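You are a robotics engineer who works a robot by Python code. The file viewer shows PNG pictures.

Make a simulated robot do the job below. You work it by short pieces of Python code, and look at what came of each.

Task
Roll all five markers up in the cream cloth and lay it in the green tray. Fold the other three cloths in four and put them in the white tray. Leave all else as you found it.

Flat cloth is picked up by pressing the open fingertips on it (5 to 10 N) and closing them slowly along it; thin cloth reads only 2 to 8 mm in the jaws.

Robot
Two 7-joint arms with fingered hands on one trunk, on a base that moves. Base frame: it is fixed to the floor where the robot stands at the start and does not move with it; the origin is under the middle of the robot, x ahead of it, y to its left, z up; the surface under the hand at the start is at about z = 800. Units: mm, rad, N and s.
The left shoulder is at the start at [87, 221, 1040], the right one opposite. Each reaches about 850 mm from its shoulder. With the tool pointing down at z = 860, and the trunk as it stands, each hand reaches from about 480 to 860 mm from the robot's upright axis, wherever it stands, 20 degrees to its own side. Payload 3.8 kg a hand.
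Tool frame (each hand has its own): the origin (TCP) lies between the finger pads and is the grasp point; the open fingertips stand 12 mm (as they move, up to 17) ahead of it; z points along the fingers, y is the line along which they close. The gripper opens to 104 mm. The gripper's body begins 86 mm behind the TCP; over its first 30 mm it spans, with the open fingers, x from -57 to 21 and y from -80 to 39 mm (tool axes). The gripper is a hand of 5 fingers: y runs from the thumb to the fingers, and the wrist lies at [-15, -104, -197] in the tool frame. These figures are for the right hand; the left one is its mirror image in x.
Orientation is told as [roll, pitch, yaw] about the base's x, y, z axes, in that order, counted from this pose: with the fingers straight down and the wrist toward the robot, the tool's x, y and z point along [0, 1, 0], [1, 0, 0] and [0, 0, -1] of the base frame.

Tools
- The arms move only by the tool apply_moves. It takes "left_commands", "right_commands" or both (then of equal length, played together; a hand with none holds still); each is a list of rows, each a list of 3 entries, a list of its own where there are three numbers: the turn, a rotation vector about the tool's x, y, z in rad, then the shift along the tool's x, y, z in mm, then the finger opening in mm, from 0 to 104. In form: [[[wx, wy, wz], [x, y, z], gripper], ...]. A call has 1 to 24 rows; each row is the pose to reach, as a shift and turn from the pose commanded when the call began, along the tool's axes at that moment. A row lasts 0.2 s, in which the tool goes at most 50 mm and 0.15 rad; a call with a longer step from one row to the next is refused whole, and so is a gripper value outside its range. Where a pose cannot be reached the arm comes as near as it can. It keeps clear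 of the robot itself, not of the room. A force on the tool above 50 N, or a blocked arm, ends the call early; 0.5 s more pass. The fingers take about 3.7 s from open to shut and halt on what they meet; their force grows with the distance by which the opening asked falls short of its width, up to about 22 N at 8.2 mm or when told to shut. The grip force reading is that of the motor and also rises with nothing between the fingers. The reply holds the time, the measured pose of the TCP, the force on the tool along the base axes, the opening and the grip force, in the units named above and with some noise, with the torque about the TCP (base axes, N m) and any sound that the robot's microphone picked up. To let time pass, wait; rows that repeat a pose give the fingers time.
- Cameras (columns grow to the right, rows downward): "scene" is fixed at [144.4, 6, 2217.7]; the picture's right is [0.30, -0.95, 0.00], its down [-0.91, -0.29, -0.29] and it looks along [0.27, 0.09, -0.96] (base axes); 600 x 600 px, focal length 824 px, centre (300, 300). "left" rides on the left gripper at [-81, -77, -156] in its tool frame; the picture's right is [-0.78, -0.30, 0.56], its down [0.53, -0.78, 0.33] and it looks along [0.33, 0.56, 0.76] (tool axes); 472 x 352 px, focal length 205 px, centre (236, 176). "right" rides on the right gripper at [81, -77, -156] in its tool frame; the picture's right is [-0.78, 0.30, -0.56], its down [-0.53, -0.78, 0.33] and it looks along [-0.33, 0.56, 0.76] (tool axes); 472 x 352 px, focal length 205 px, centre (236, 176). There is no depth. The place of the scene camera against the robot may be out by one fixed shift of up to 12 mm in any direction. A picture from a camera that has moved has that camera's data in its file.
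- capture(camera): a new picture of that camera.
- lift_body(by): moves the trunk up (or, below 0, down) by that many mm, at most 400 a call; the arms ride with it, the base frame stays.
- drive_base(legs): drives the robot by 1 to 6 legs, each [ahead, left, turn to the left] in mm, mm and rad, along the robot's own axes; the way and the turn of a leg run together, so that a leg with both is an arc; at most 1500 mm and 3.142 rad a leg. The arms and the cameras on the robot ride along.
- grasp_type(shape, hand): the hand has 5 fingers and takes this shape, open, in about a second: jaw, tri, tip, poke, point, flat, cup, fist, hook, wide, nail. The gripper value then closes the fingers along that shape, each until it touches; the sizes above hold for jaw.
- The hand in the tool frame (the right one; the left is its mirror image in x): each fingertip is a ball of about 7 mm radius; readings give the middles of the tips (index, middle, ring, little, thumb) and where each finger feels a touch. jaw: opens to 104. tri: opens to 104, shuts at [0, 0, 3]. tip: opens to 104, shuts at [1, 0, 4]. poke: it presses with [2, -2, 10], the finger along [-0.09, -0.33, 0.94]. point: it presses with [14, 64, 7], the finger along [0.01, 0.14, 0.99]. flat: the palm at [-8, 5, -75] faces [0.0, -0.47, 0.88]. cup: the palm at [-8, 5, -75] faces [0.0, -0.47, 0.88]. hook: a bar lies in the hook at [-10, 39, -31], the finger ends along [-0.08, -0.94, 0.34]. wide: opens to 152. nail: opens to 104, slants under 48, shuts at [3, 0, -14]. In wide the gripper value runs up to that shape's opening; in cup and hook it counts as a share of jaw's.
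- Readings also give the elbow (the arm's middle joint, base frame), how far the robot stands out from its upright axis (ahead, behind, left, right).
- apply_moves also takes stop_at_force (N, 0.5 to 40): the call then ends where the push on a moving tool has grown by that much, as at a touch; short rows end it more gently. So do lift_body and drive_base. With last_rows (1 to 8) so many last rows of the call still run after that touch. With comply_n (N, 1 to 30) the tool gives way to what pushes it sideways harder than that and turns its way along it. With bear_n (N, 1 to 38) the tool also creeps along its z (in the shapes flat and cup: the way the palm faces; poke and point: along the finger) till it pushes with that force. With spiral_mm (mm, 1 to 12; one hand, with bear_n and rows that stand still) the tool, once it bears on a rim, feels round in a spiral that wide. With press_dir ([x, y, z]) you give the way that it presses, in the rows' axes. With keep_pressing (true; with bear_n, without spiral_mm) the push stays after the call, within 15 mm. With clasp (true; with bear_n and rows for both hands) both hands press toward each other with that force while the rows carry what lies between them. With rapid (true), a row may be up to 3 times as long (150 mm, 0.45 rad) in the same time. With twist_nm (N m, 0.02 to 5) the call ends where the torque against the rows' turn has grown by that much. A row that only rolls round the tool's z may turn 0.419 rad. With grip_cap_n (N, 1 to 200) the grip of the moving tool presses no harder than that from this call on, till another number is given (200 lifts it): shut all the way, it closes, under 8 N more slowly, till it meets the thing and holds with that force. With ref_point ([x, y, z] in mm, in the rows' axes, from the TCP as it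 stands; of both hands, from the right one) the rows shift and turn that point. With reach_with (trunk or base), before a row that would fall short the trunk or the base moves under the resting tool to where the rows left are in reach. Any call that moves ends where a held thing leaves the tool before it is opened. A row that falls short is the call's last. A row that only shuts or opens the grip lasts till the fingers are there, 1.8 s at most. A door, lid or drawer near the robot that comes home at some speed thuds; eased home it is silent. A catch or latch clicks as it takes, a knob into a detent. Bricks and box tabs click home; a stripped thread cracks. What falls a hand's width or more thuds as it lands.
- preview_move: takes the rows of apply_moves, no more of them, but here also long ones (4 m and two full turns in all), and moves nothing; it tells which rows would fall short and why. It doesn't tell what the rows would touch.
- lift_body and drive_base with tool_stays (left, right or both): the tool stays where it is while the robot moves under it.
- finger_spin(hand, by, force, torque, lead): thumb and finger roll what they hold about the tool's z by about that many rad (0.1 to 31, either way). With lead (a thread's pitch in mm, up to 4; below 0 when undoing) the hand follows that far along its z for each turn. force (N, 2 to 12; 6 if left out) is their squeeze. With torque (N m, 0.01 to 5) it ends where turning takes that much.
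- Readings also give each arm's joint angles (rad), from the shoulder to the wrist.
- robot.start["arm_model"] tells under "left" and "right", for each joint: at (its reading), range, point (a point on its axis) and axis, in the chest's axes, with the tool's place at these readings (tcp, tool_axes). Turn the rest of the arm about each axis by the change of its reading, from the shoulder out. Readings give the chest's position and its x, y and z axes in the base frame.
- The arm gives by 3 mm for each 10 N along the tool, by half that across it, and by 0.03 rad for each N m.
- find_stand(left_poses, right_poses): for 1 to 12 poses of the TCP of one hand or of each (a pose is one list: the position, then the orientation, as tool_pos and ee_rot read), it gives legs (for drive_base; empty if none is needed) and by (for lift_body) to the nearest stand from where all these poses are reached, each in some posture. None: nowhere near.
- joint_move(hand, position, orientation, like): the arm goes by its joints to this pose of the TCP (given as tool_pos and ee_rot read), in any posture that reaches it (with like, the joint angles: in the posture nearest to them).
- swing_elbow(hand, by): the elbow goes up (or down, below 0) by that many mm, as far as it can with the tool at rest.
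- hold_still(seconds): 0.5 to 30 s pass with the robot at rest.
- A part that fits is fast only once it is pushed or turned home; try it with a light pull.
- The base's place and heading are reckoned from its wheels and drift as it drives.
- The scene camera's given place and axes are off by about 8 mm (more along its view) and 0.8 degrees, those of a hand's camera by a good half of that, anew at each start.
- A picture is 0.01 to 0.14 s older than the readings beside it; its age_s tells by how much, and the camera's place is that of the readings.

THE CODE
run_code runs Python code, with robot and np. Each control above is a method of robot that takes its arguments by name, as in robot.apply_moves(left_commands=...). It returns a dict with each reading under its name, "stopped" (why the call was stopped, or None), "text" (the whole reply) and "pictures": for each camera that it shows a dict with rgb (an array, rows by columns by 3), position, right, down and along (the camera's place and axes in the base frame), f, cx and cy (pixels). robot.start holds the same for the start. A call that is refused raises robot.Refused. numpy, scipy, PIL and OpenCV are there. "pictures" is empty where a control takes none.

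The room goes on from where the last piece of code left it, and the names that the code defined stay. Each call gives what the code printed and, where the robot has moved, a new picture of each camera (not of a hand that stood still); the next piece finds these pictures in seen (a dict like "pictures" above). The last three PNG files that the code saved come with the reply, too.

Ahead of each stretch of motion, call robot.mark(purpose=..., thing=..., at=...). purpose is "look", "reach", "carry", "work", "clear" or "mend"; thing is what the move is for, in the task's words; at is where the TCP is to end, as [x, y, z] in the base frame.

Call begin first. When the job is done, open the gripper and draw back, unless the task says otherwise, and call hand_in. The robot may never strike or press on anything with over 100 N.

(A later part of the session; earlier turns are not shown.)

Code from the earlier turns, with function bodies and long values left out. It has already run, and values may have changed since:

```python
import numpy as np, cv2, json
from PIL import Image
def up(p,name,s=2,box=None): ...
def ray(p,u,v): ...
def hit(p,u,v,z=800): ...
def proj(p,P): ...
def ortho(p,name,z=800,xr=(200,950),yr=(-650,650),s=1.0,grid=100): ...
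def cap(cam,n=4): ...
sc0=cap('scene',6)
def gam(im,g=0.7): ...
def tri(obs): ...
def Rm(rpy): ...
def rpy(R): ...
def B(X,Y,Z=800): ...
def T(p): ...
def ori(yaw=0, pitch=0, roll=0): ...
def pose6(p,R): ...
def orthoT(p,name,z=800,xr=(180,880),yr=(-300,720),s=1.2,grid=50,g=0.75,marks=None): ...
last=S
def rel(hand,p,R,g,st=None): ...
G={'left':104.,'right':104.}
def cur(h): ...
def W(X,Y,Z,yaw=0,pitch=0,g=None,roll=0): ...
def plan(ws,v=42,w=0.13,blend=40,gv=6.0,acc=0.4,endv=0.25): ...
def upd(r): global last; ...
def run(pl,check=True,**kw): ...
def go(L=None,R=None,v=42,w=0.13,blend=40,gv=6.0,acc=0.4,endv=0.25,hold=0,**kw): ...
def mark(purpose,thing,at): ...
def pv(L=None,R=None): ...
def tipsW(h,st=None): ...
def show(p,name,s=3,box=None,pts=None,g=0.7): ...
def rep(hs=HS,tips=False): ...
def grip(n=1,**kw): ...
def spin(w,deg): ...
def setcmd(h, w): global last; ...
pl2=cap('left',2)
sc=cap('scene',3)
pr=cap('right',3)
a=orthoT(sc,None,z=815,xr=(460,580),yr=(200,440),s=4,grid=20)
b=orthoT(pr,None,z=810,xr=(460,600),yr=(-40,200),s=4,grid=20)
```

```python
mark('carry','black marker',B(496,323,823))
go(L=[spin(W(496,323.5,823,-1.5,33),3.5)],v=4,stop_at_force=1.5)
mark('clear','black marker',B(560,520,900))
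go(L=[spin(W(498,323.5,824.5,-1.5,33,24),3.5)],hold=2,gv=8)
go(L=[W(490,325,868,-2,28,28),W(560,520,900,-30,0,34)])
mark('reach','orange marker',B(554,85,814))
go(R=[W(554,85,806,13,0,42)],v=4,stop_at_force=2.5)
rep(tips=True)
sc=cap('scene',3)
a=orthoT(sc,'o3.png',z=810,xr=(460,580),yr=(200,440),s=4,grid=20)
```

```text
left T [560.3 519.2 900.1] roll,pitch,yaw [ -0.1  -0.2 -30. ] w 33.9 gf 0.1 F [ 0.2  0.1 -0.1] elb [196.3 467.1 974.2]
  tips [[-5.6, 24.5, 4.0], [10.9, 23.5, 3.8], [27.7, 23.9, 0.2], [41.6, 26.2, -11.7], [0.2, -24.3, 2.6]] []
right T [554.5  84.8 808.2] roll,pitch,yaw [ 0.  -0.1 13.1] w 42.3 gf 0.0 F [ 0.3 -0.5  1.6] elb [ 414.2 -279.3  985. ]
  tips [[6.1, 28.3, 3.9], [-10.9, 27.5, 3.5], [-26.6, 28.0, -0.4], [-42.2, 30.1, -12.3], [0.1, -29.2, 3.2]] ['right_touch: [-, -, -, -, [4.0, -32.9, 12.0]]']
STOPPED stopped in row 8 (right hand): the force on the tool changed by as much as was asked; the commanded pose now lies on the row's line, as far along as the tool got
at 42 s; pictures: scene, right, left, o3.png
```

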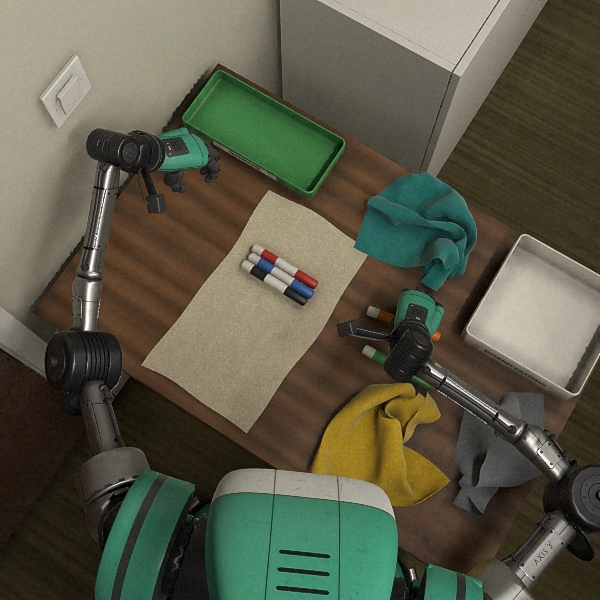

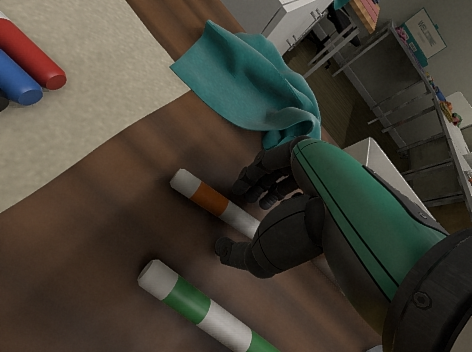

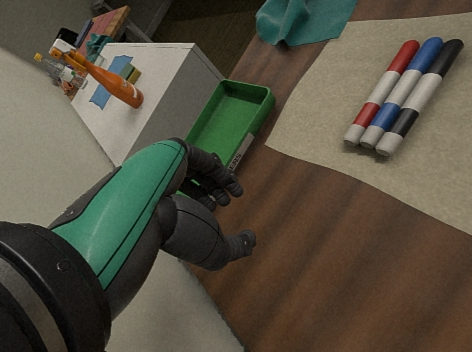

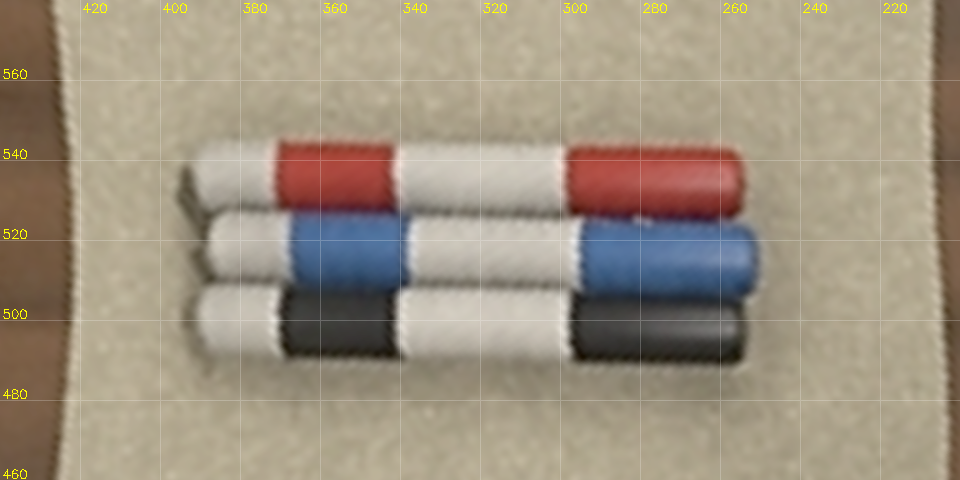

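```python
p,R=W(554,85,812,13)[:2]
upd(robot.apply_moves(right_commands=[rel('right',p,R,36),rel('right',p,R,0),rel('right',p,R,0)],grip_cap_n=8)); G['right']=0
rep(['right'],True)
if 10<last['right_gripper_width']<24:
    mark('carry','orange marker',B(525,324,829))
    go(R=[W(554,85,875,13),W(525,324,880,2.5),W(525,324,838,2.5)])
    rep(['right'],True)
sc=cap('scene',3); pr=cap('right',3); pl_=cap('left',3)
a=orthoT(sc,None,z=815,xr=(460,580),yr=(200,440),s=4,grid=20)
b=show(pl_,None,7,(330,20,467,170))
Image.fromarray(np.vstack([a[:,:959],b])).save('o3.png')
show(pr,'a.png',5,(120,120,320,300))
```

```text
right T [553.7  85.3 811.6] roll,pitch,yaw [-0.  -0.1 12.6] w 12.9 gf 8.4 F [ 0.1 -0.2  0.1] elb [ 414.8 -278.   986.1]
  tips [[6.1, 12.7, 3.8], [-11.1, 11.9, 2.6], [-27.2, 9.7, 0.6], [-41.8, 8.5, -11.9], [-0.1, -15.9, 3.1]] ['right_touch: [[7.4, 6.6, 3.9], [-12.0, 6.3, 3.7], [-27.2, 5.2, 2.7], -, [0.3, -11.0, 3.4]]']
right T [524.1 324.  839.5] roll,pitch,yaw [0.  0.2 2.5] w 12.3 gf 8.1 F [ 0.1 -0.4  0.1] elb [ 378.9  -22.9 1034.9]
  tips [[6.1, 12.7, 3.8], [-11.1, 11.9, 2.6], [-27.2, 9.7, 0.6], [-41.8, 8.5, -11.9], [-0.1, -15.9, 3.1]] ['right_touch: [[6.4, 7.3, 4.4], [-10.6, 6.1, 4.3], [-27.1, 5.6, 3.4], -, [0.7, -9.5, 3.4]]']
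at 47 s; pictures: scene, right, o3.png, a.png
```

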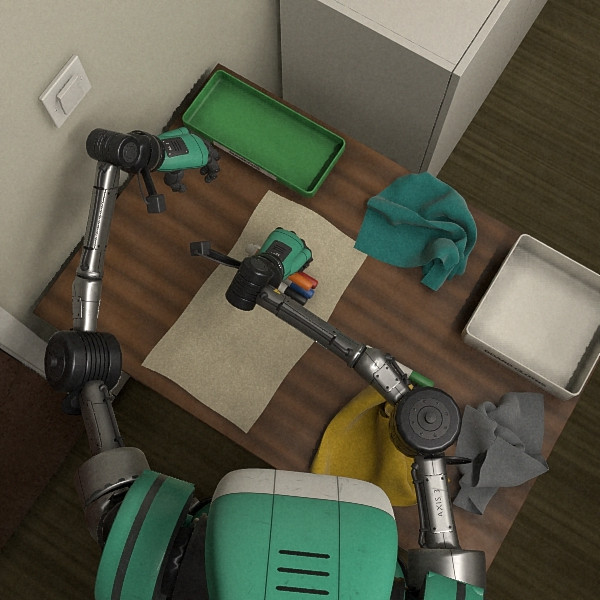

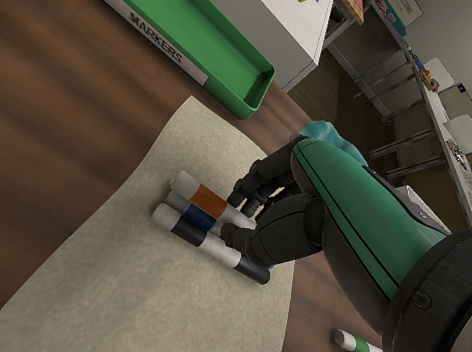

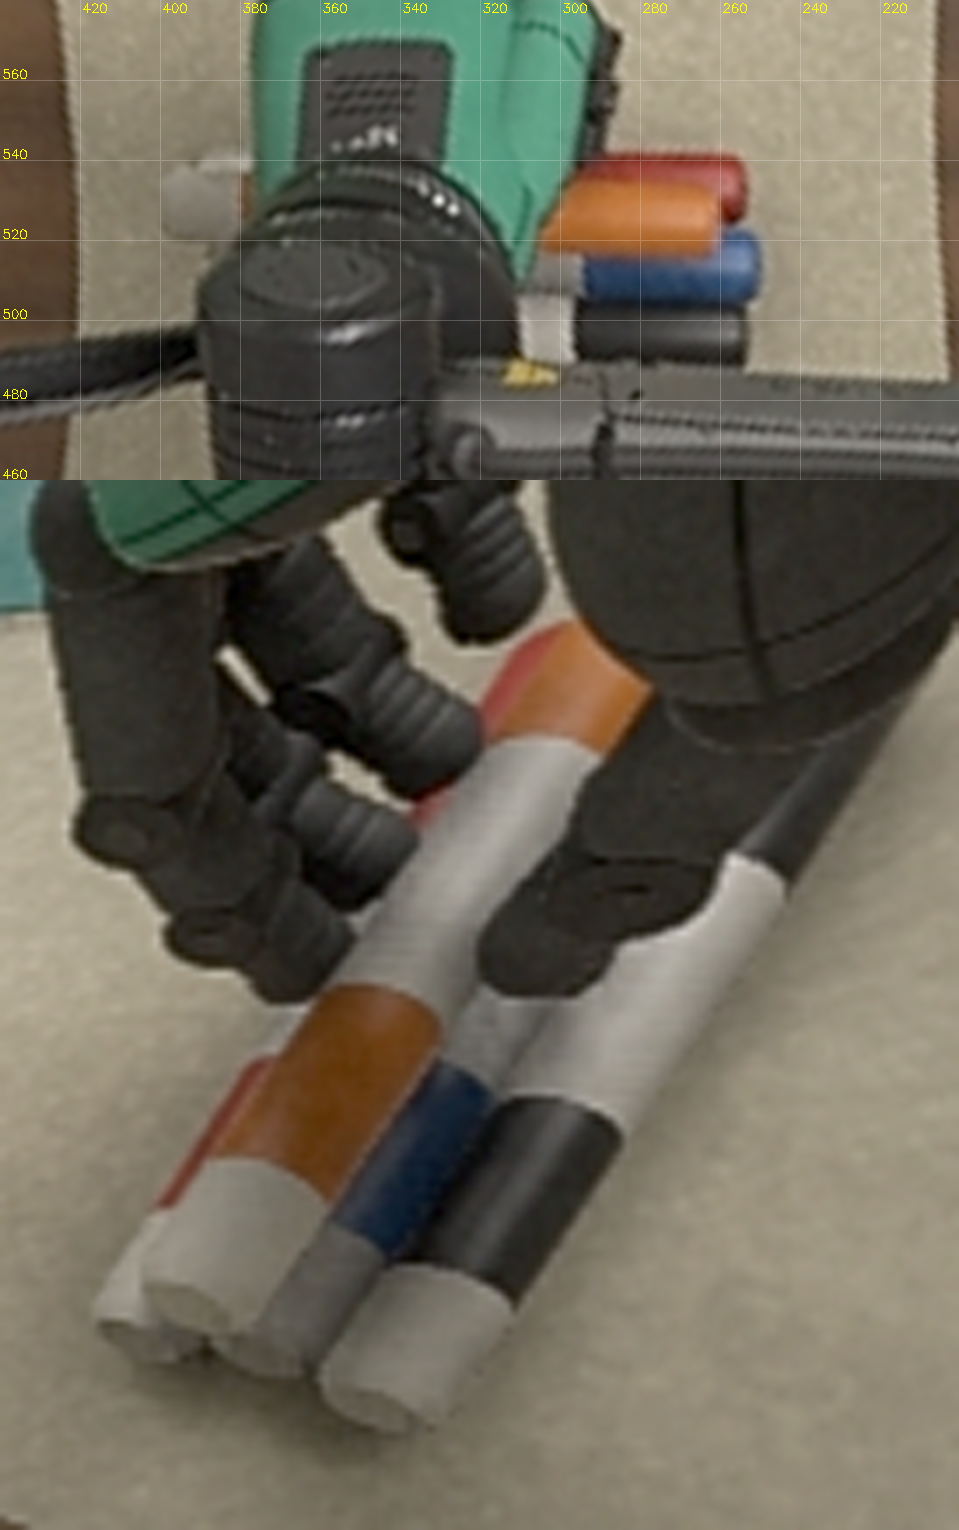

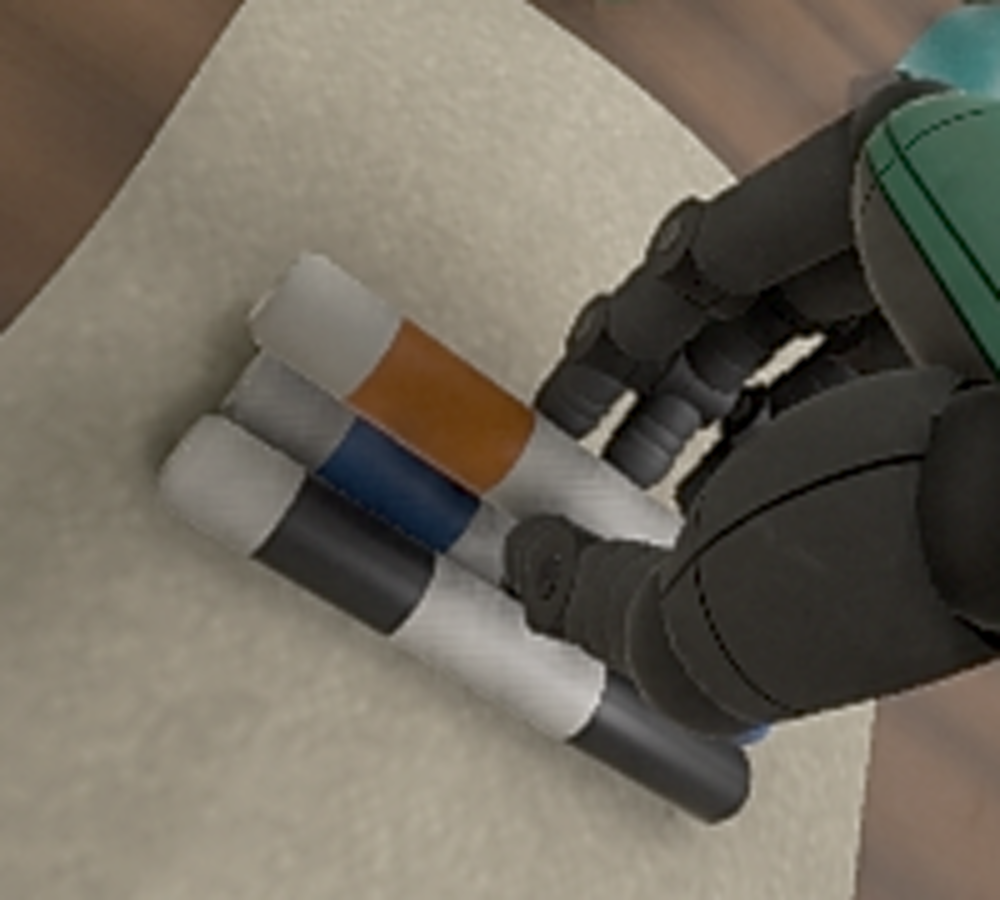

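```python
Xo,e=tri([(pl_,369.3,120.3),(sc,*proj(sc,B(528.5,379.5,815)))]); Xb,e2=tri([(pl_,394.4,135.2),(sc,*proj(sc,B(500,370,810)))])
print(T(Xo),e,T(Xb),e2)
Xo,e=tri([(pr,120+372/5,120+362/5),(sc,*proj(sc,B(528.5,379.5,815)))]); Xb,e2=tri([(pr,120+279/5,120+514/5),(sc,*proj(sc,B(500,370,810)))])
print(T(Xo),e,T(Xb),e2)
Xo,e=tri([(pr,120+372/5,120+362/5),(pl_,369.3,120.3)]); Xb,e2=tri([(pr,120+279/5,120+514/5),(pl_,394.4,135.2)])
print(T(Xo),e,T(Xb),e2)
```

```text
[521.6 372.7 843.9] [array([1.2, 0.4]), array([ 0.3, -0.5])] [500.1 368.4 816.8] [array([1.9, 0.8]), array([ 0.6, -0.8])]
[517.1 370.4 848.4] [array([ 0.5, -2.7]), array([-0.1,  1.3])] [494.7 366.  826.3] [array([ 0.6, -1.2]), array([-0.3,  0.6])]
[527.  364.1 826.5] [array([ 1.3, -0.8]), array([0.8, 1. ])] [504.2 359.  796.9] [array([ 1.5, -1.2]), array([1.3, 1.1])]
at 47 s; pictures: none, as the robot has not moved
```

```python
mark('carry','orange marker',B(529,320,827.5))
go(R=[W(529,320,834,3),W(529,320,827.3,3)],v=3,blend=3,stop_at_force=1.0)
rep(['right'],True)
pl1=cap('left',2)
mark('clear','orange marker',B(529,320,870))
p,R=cur('right')
upd(robot.apply_moves(right_commands=[rel('right',p,R,16),rel('right',p+[0,0,1],R,21),rel('right',p+[0,0,2],R,24)])); G['right']=24
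rep(['right'],True)
pl2=cap('left',2)
mark('reach','green marker',B(479,60,812))
go(R=[W(529,320,885,3,0,28),W(481,62,895,5,0,36),W(481,62,850,5,0,36)])
sc=cap('scene',3); pr=cap('right',3); pl_=cap('left',3)
Image.fromarray(np.hstack([show(q,None,4,(330,20,467,170)) for q in (pl1,pl2,pl_)])).save('o3.png')
orthoT(sc,'o.png',z=815,xr=(460,580),yr=(200,440),s=4,grid=20)
show(pr,'a.png',4,(100,120,340,350),tipsW('right'))
```

```text
right T [529.1 319.7 826.8] roll,pitch,yaw [0.  0.2 3. ] w 10.5 gf 8.0 F [ 0.  -0.1  1.2] elb [ 381.9  -27.3 1028. ]
  tips [[5.2, 11.6, 4.1], [-11.2, 11.9, 3.5], [-26.6, 11.0, -0.2], [-41.8, 8.5, -11.9], [-0.5, -15.2, 3.0]] ['right_touch: [[5.1, 7.2, 6.4], [-9.5, 7.0, 5.4], -, -, [-0.9, -9.8, 4.0]]']
STOPPED stopped in row 7 (right hand): the force on the tool changed by as much as was asked; the commanded pose now lies on the row's line, as far along as the tool got
right T [529.6 319.8 828.3] roll,pitch,yaw [0.  0.2 3. ] w 22.5 gf 0.0 F [ 0.  -0.4  0. ] elb [ 382.   -27.4 1029. ]
  tips [[6.1, 19.7, 3.9], [-10.9, 18.6, 4.5], [-27.0, 19.1, 0.1], [-42.3, 20.8, -11.4], [-1.2, -19.9, 4.1]] []
at 54 s; pictures: scene, right, o3.png, o.png, a.png
```

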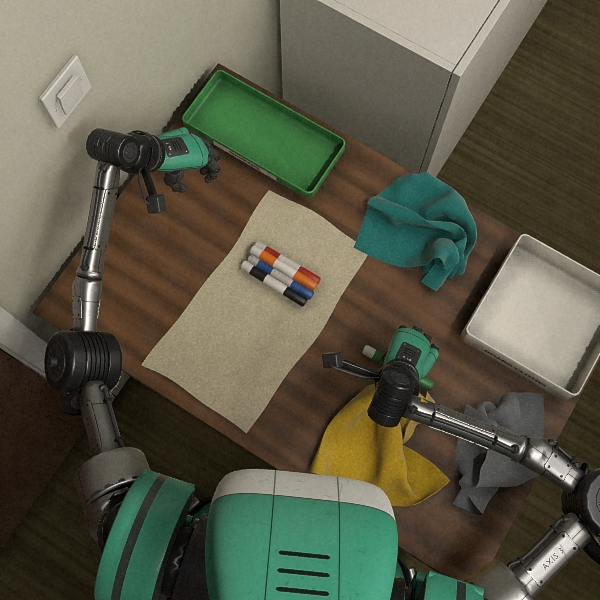

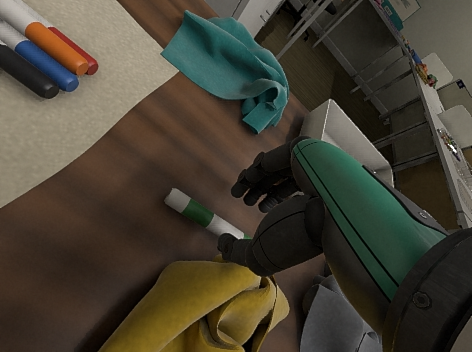

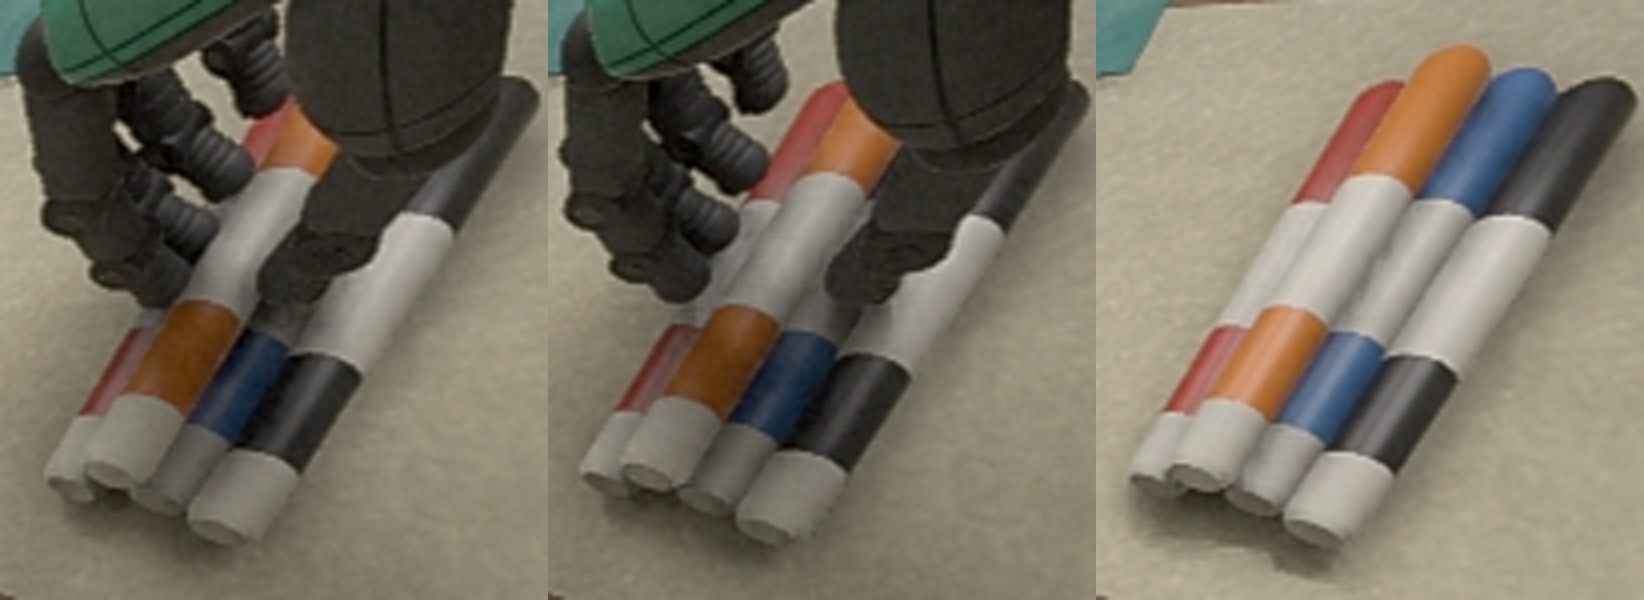

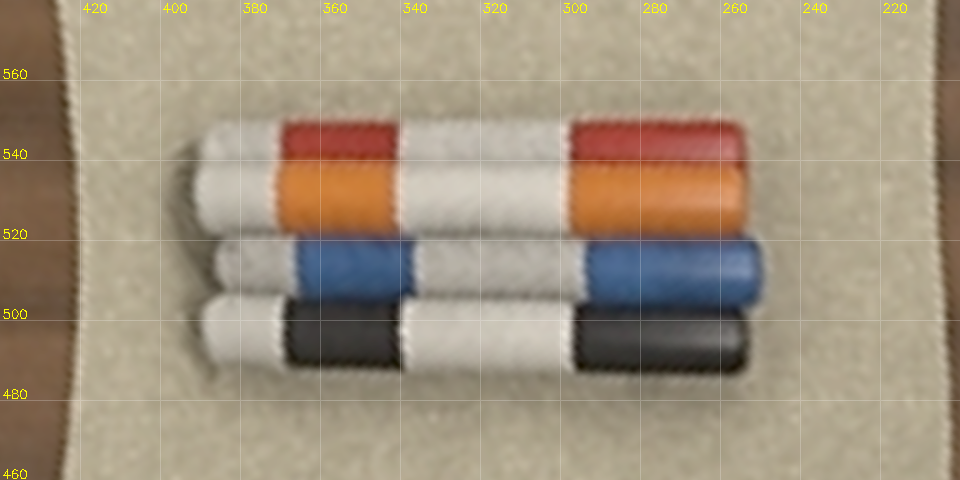

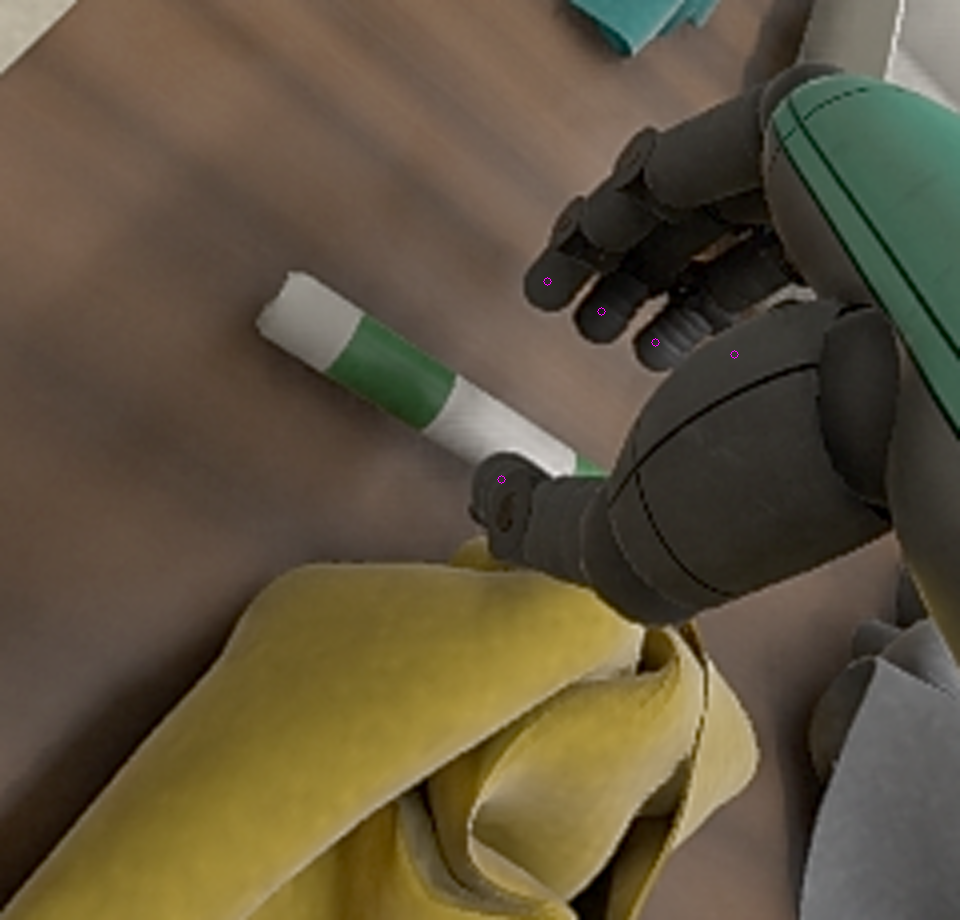

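```python
go(R=[W(484,60,830,5,0,36),W(484,60,812.5,5,0,36)],v=25,blend=5)
rep(['right'],True)
grip(2,right=0,grip_cap_n=8)
rep(['right'],True)
if 9<last['right_gripper_width']<24:
    mark('carry','green marker',B(505,328,833))
    go(R=[W(486,60,880,5),spin(W(500,328,890,-1,30),-3.5),spin(W(503,328,843,-1,30),-3.5)])
    rep(['right'],True)
sc=cap('scene',3); pr=cap('right',3); pl_=cap('left',3)
a=orthoT(sc,'o.png',z=815,xr=(460,580),yr=(200,440),s=4,grid=20)
show(pl_,'o3.png',7,(330,20,467,170))
show(pr,'a.png',5,(120,120,320,300))
```

```text
right T [484.5  60.3 812.6] roll,pitch,yaw [0.  0.1 5.1] w 35.4 gf 0.1 F [ 0.1 -0.4  0. ] elb [ 415.1 -291.2 1019. ]
  tips [[5.8, 24.4, 3.8], [-11.1, 25.4, 3.2], [-27.7, 24.7, 0.1], [-43.1, 26.8, -12.3], [0.4, -25.0, 3.0]] []
right T [484.6  60.3 812.9] roll,pitch,yaw [0.  0.1 5.1] w 11.7 gf 8.3 F [ 0.2 -0.6  0.9] elb [ 415.1 -291.2 1019. ]
  tips [[5.6, 11.6, 3.8], [-10.8, 10.2, 4.0], [-26.8, 7.6, -0.7], [-43.2, 8.1, -12.4], [1.4, -15.5, 2.9]] ['right_touch: [[7.1, 7.3, 5.5], [-9.8, 4.7, 4.1], [-26.6, 3.1, 3.8], -, [0.0, -11.1, 3.8]]']
right T [503.4 329.3 842.1] roll,pitch,yaw [-2.3 30.1  3.1] w 11.4 gf 7.7 F [ 0.5 -0.1  1.2] elb [365.7 -12.5 988.9]
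  tips [[5.6, 11.6, 3.8], [-10.8, 10.2, 4.0], [-26.8, 7.6, -0.7], [-43.2, 8.1, -12.4], [-0.7, -15.9, 3.3]] ['right_touch: [[6.7, 7.3, 5.6], [-10.1, 4.9, 4.8], [-26.1, 3.1, 4.2], -, [0.2, -10.4, 3.6]]']
at 59 s; pictures: scene, right, o.png, o3.png, a.png
```

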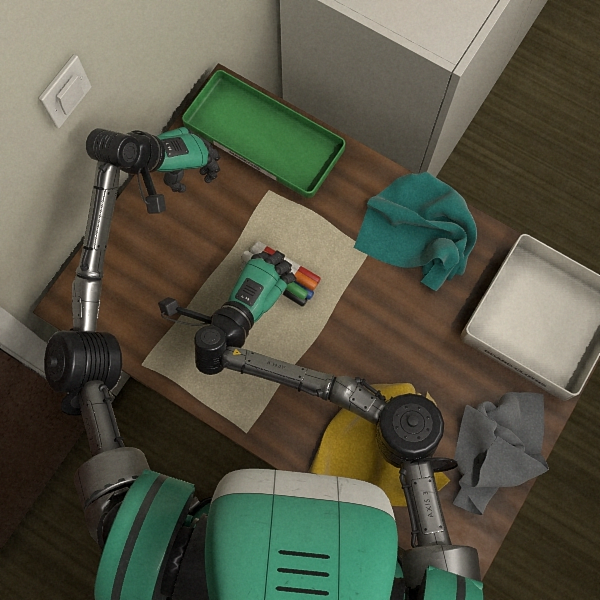

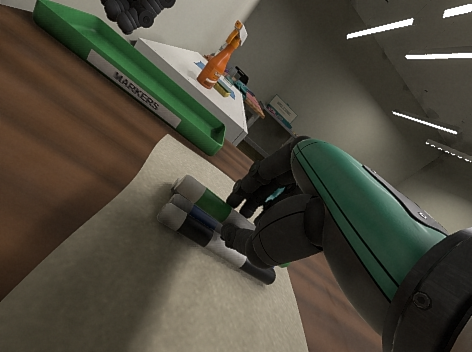

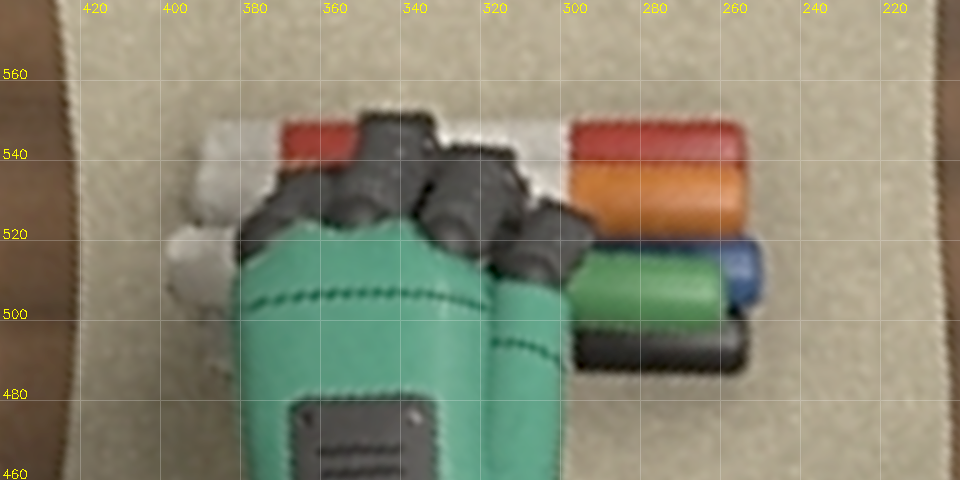

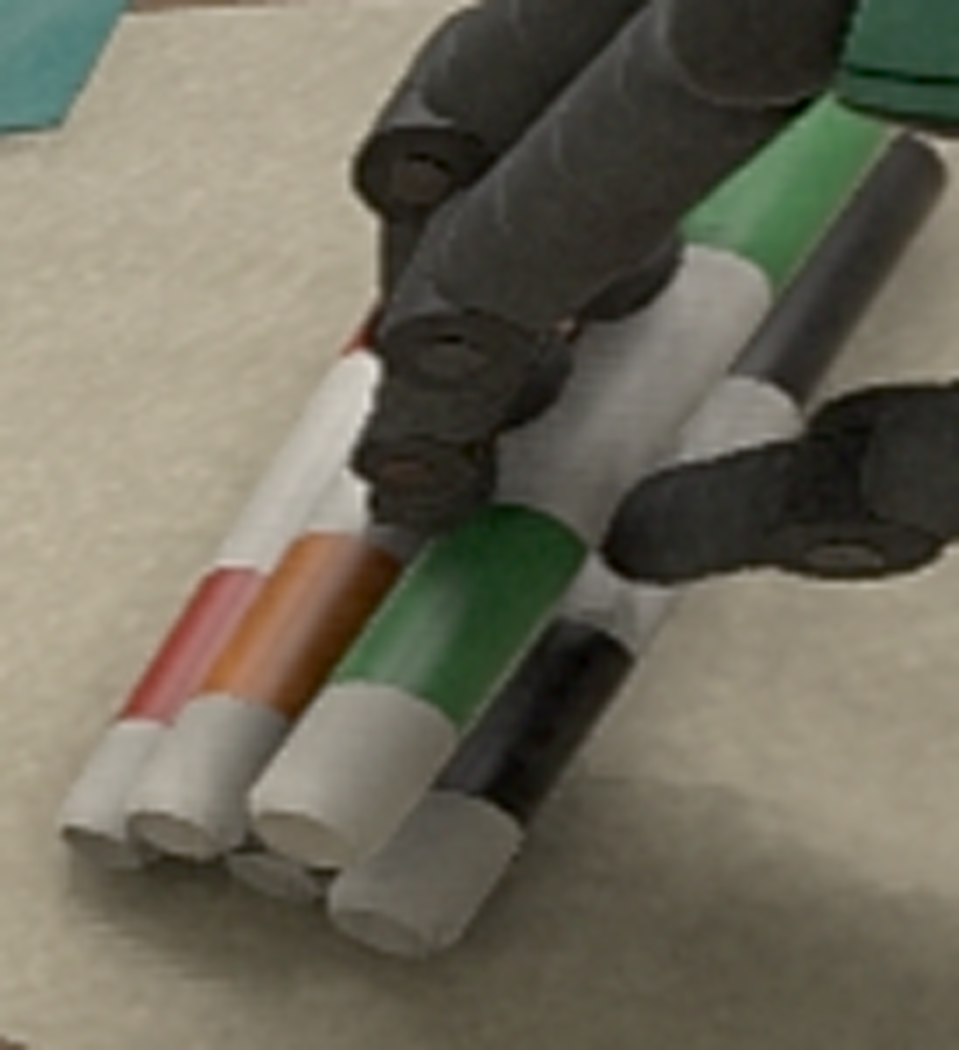

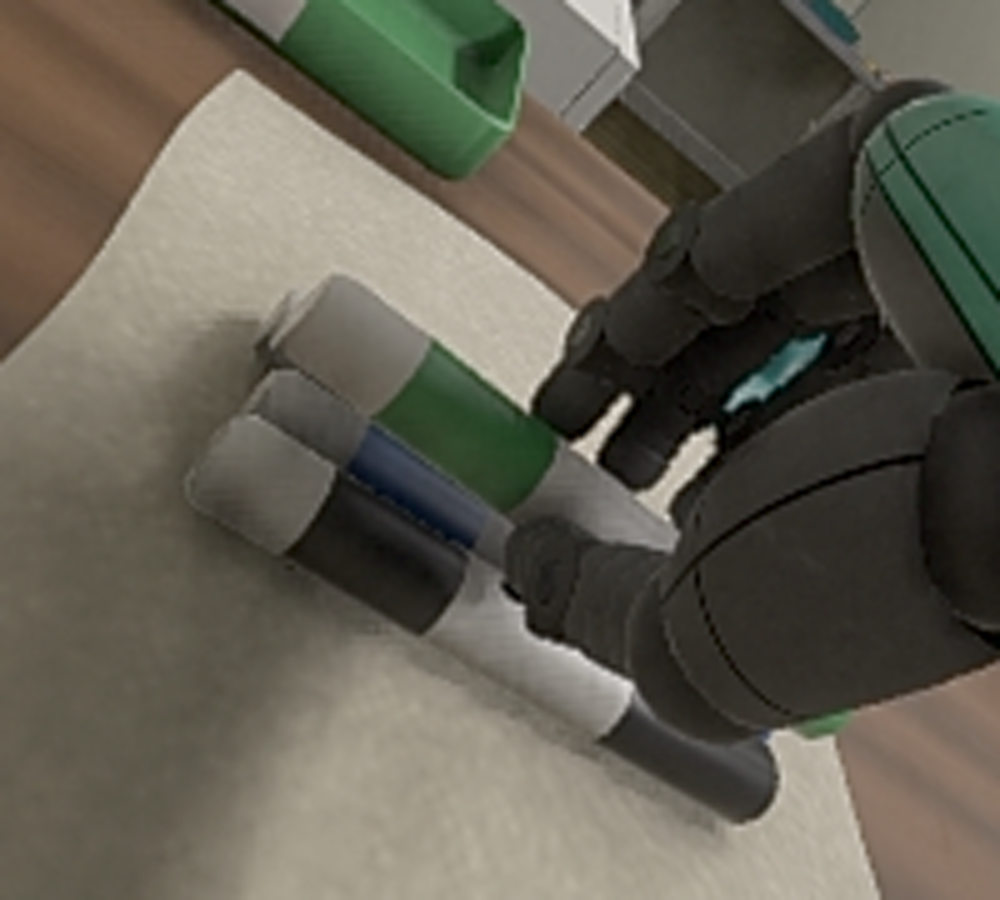

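```python
go(R=[spin(W(506,327.5,834.5,1,25),-3.5)],v=4,w=0.04,stop_at_force=1.2)
rep(['right'],True)
pl1=cap('left',2)
mark('clear','green marker',B(590,250,880))
go(R=[spin(W(507.5,327.5,836,1,25,22),-3.5)],hold=2,gv=8)
go(R=[W(502,327,885,3,20,26),W(590,240,890,35,0,34)])
sc=cap('scene',3); pr=cap('right',3); pl_=cap('left',3)
Image.fromarray(np.hstack([show(q,None,5,(330,20,467,170)) for q in (pl1,pl_)])).save('o3.png')
orthoT(sc,'o.png',z=802,xr=(440,720),yr=(160,480),s=3.5,grid=20)
orthoT(pr,'a.png',z=798,xr=(440,720),yr=(160,480),s=3.5,grid=20)
rep()
```

```text
right T [506.4 326.4 833.6] roll,pitch,yaw [-1.7 24.8  5. ] w 11.4 gf 7.9 F [0.5 0.1 1. ] elb [373.9 -24.2 986. ]
  tips [[6.0, 10.8, 4.5], [-10.8, 10.2, 4.0], [-26.8, 7.6, -0.7], [-43.2, 8.1, -12.4], [0.2, -17.2, 2.2]] ['right_touch: [[5.4, 6.0, 3.5], [-10.0, 5.1, 5.9], [-26.7, 3.0, 4.3], -, [-0.7, -12.4, 4.9]]']
left T [560.5 519.4 900.2] roll,pitch,yaw [ -0.1  -0.2 -30. ] w 33.9 gf 0.0 F [0.  0.  0.1] elb [196.1 468.  974. ]
right T [590.7 239.1 890.3] roll,pitch,yaw [ 0.2  0.3 34.7] w 30.6 gf 0.1 F [ 0.  -0.4  0.1] elb [ 429.6 -147.  1026.9]
at 65 s; pictures: scene, right, o3.png, o.png, a.png
```

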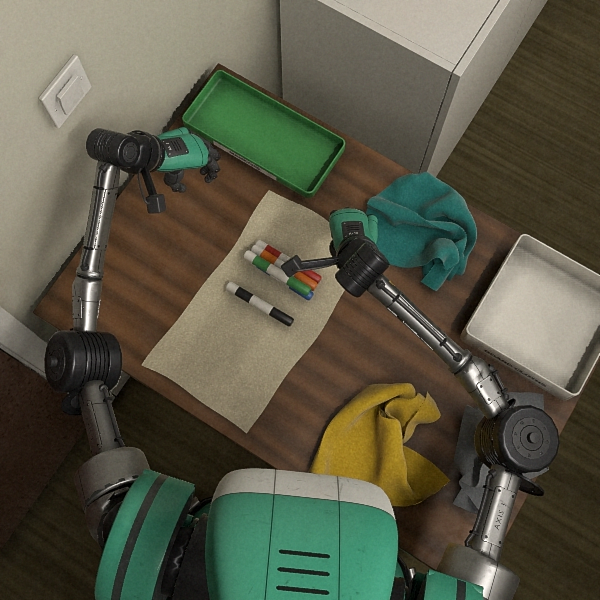

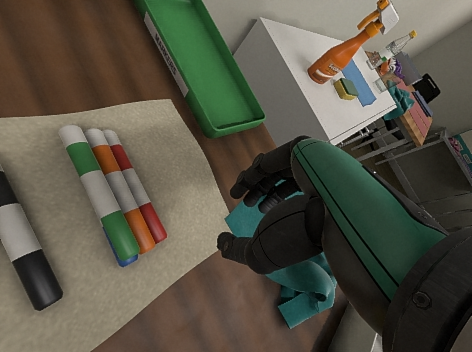

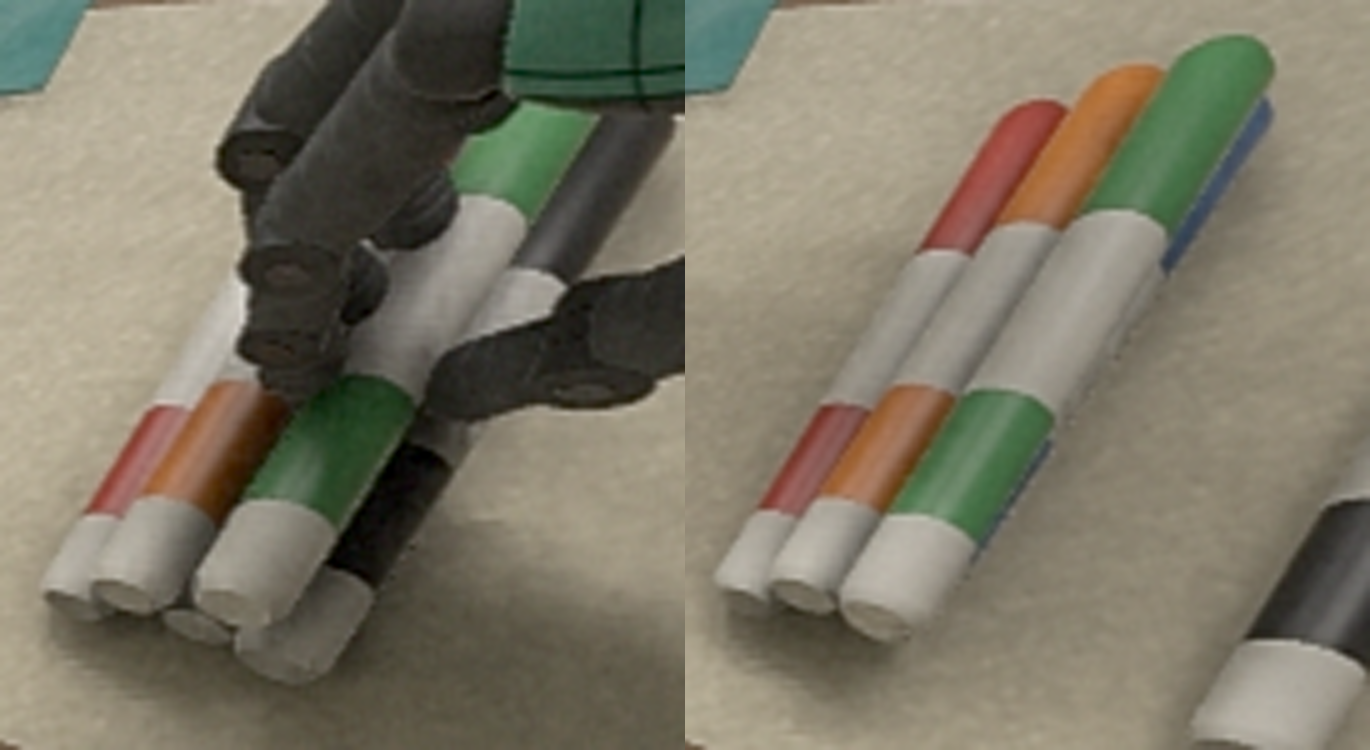

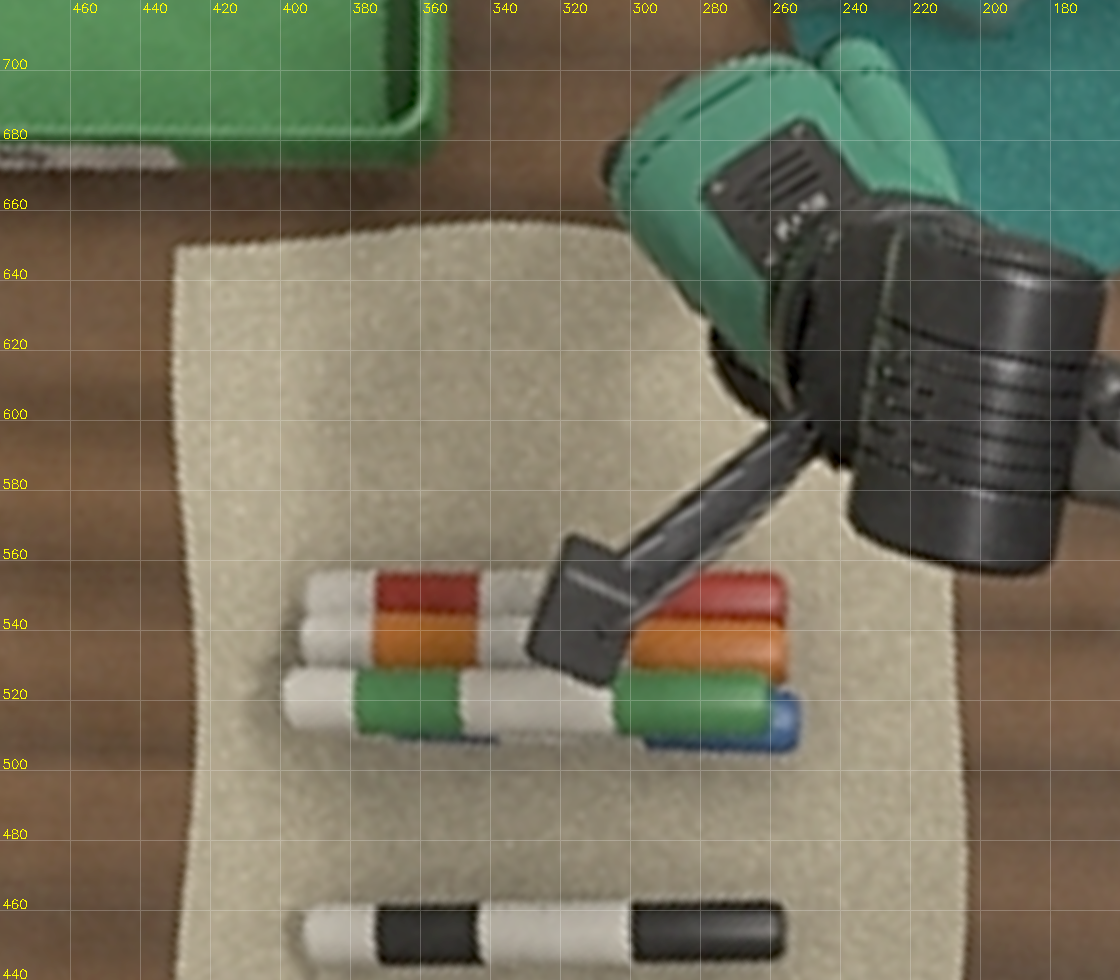

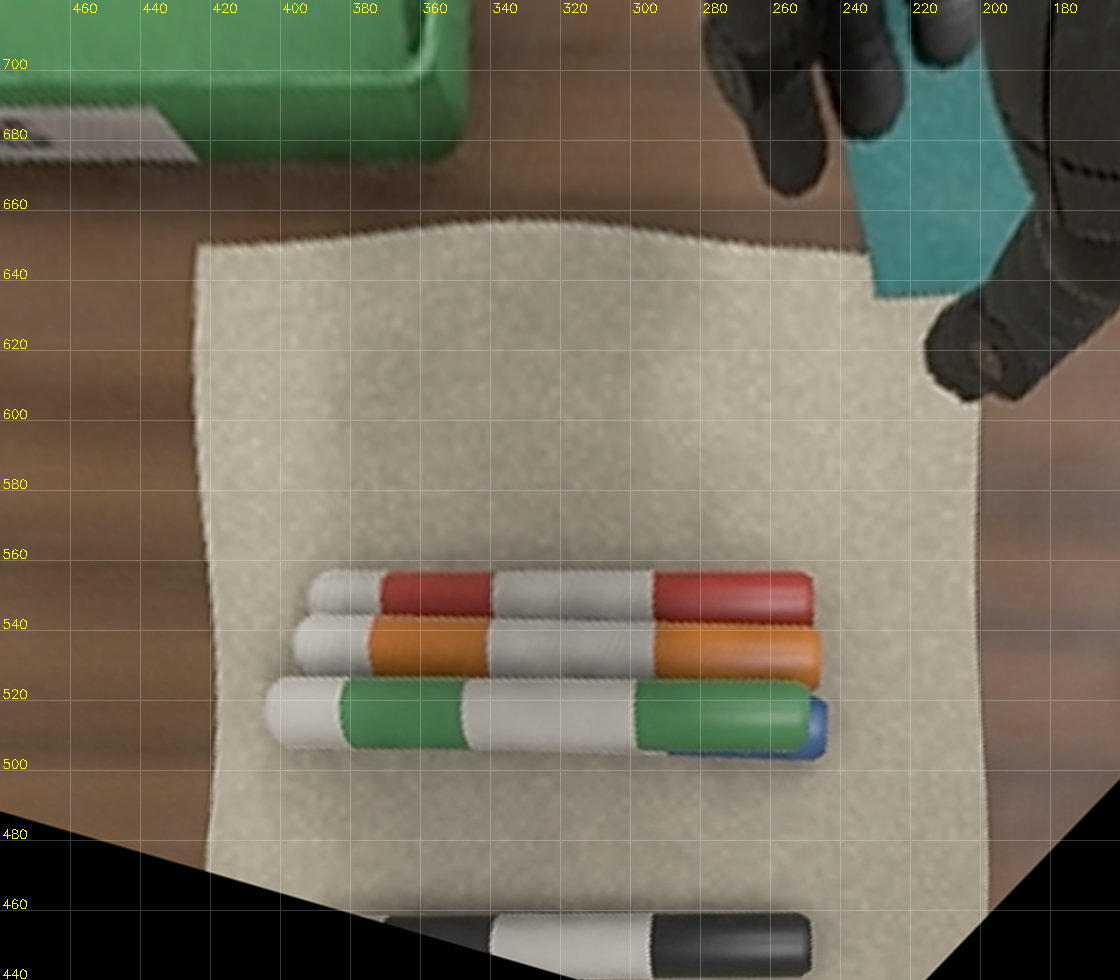

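```python
mark('mend','black marker',B(517,322,812))
go(R=[W(489,322,890,-1,13,100),W(488,322,822.5,-1,13,104)],gv=7,blend=25,hold=1)
rep(['right'],True); print([T(t) for t in tipsW('right')])
pl1=cap('left',2); pr=cap('right',2)
show(pl1,'o3.png',5,(300,0,472,200)); show(pr,'a.png',4,(100,100,340,340))
```

```text
right T [486.9 322.5 822.5] roll,pitch,yaw [-0.1 13.  -0.8] w 96.9 gf 0.0 F [ 0.1 -0.2  0.8] elb [ 373.3  -17.1 1015. ]
  tips [[6.0, 58.8, 3.1], [-12.0, 57.7, 4.1], [-27.8, 58.8, -0.4], [-41.7, 53.7, -16.1], [0.4, -60.9, 2.4]] []
[array([544.9, 327.7, 832.7]), array([543.8, 309.7, 831.5]), array([543.7, 293.9, 836.2]), array([535. , 280.1, 850.4]), array([428.1, 323.7, 806.5])]
at 69 s; pictures: scene, right, o3.png, a.png
```

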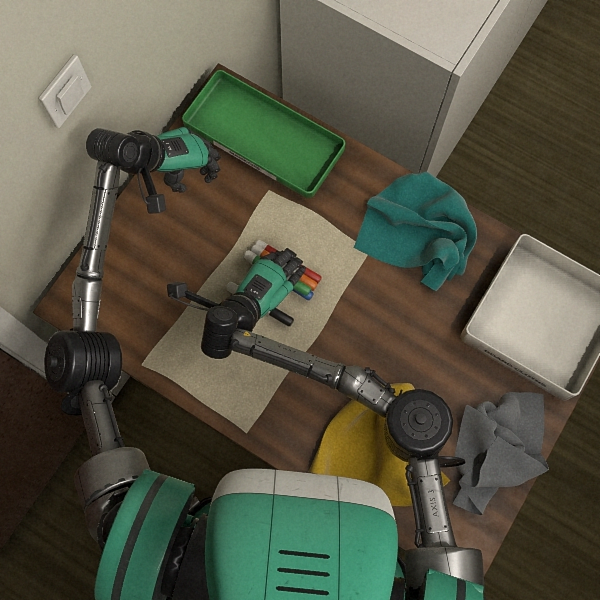

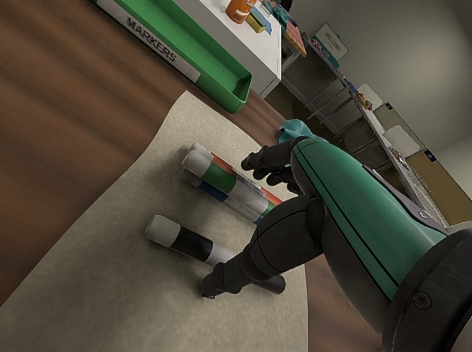

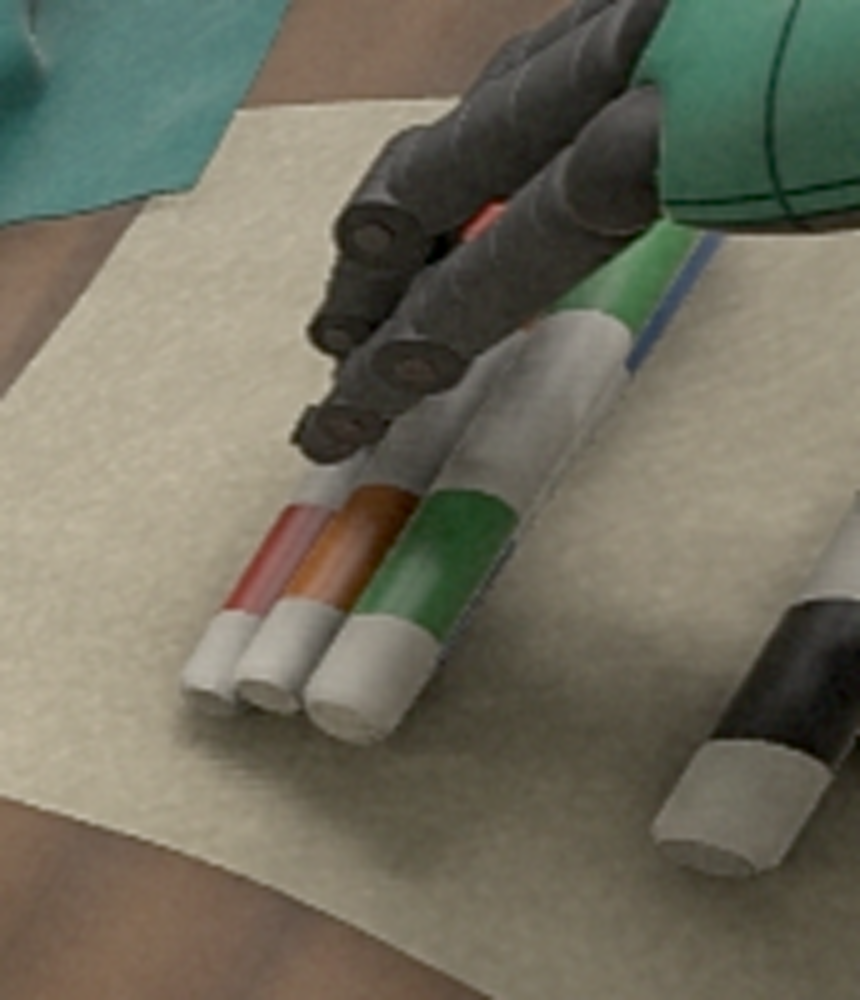

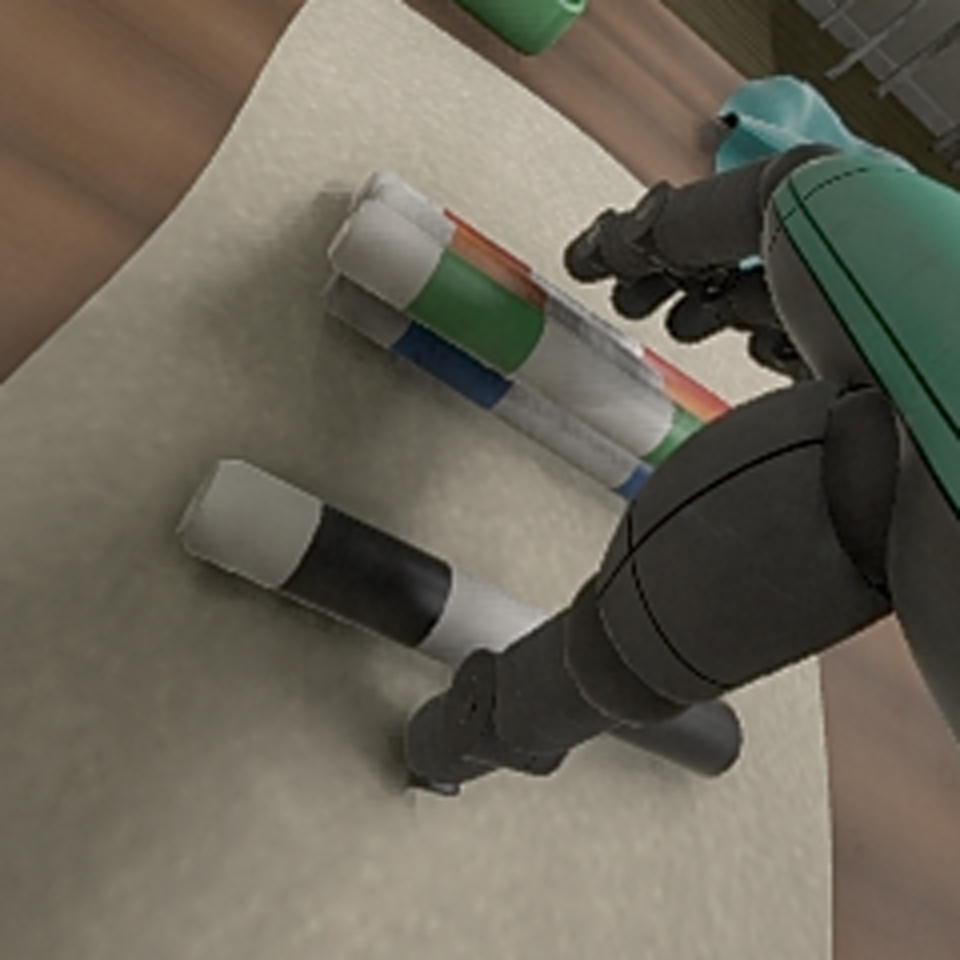

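```python
go(R=[W(490,322,825,-1,13,104),W(508,322,818.5,-1,6,100),W(517,322,814,-1,0,84),W(517.5,322,813.5,-1,0,64)],v=6,w=0.04,gv=4.5,blend=4,hold=1)
rep(['right'],True); print([T(t) for t in tipsW('right')])
pl1=cap('left',2); pr=cap('right',2); sc=cap('scene',3)
show(pl1,'o3.png',5,(300,0,472,200)); show(pr,'a.png',4,(100,100,340,340))
orthoT(sc,'o.png',z=812,xr=(420,600),yr=(200,440),s=4,grid=20)
```

```text
right T [518.1 321.2 812.8] roll,pitch,yaw [ 0.1  0.1 -0.9] w 63.3 gf 0.0 F [ 0.2 -0.4  0.4] elb [ 374.9  -19.9 1009. ]
  tips [[6.4, 38.8, 4.8], [-11.0, 38.3, 4.4], [-28.4, 40.0, 0.1], [-43.1, 41.9, -12.7], [-0.3, -38.7, 3.3]] []
[array([557. , 327. , 808.1]), array([556.2, 309.6, 808.5]), array([557.6, 292.2, 812.7]), array([559.3, 277.5, 825.5]), array([479.4, 321.6, 809.4])]
at 75 s; pictures: scene, right, o3.png, a.png, o.png
```

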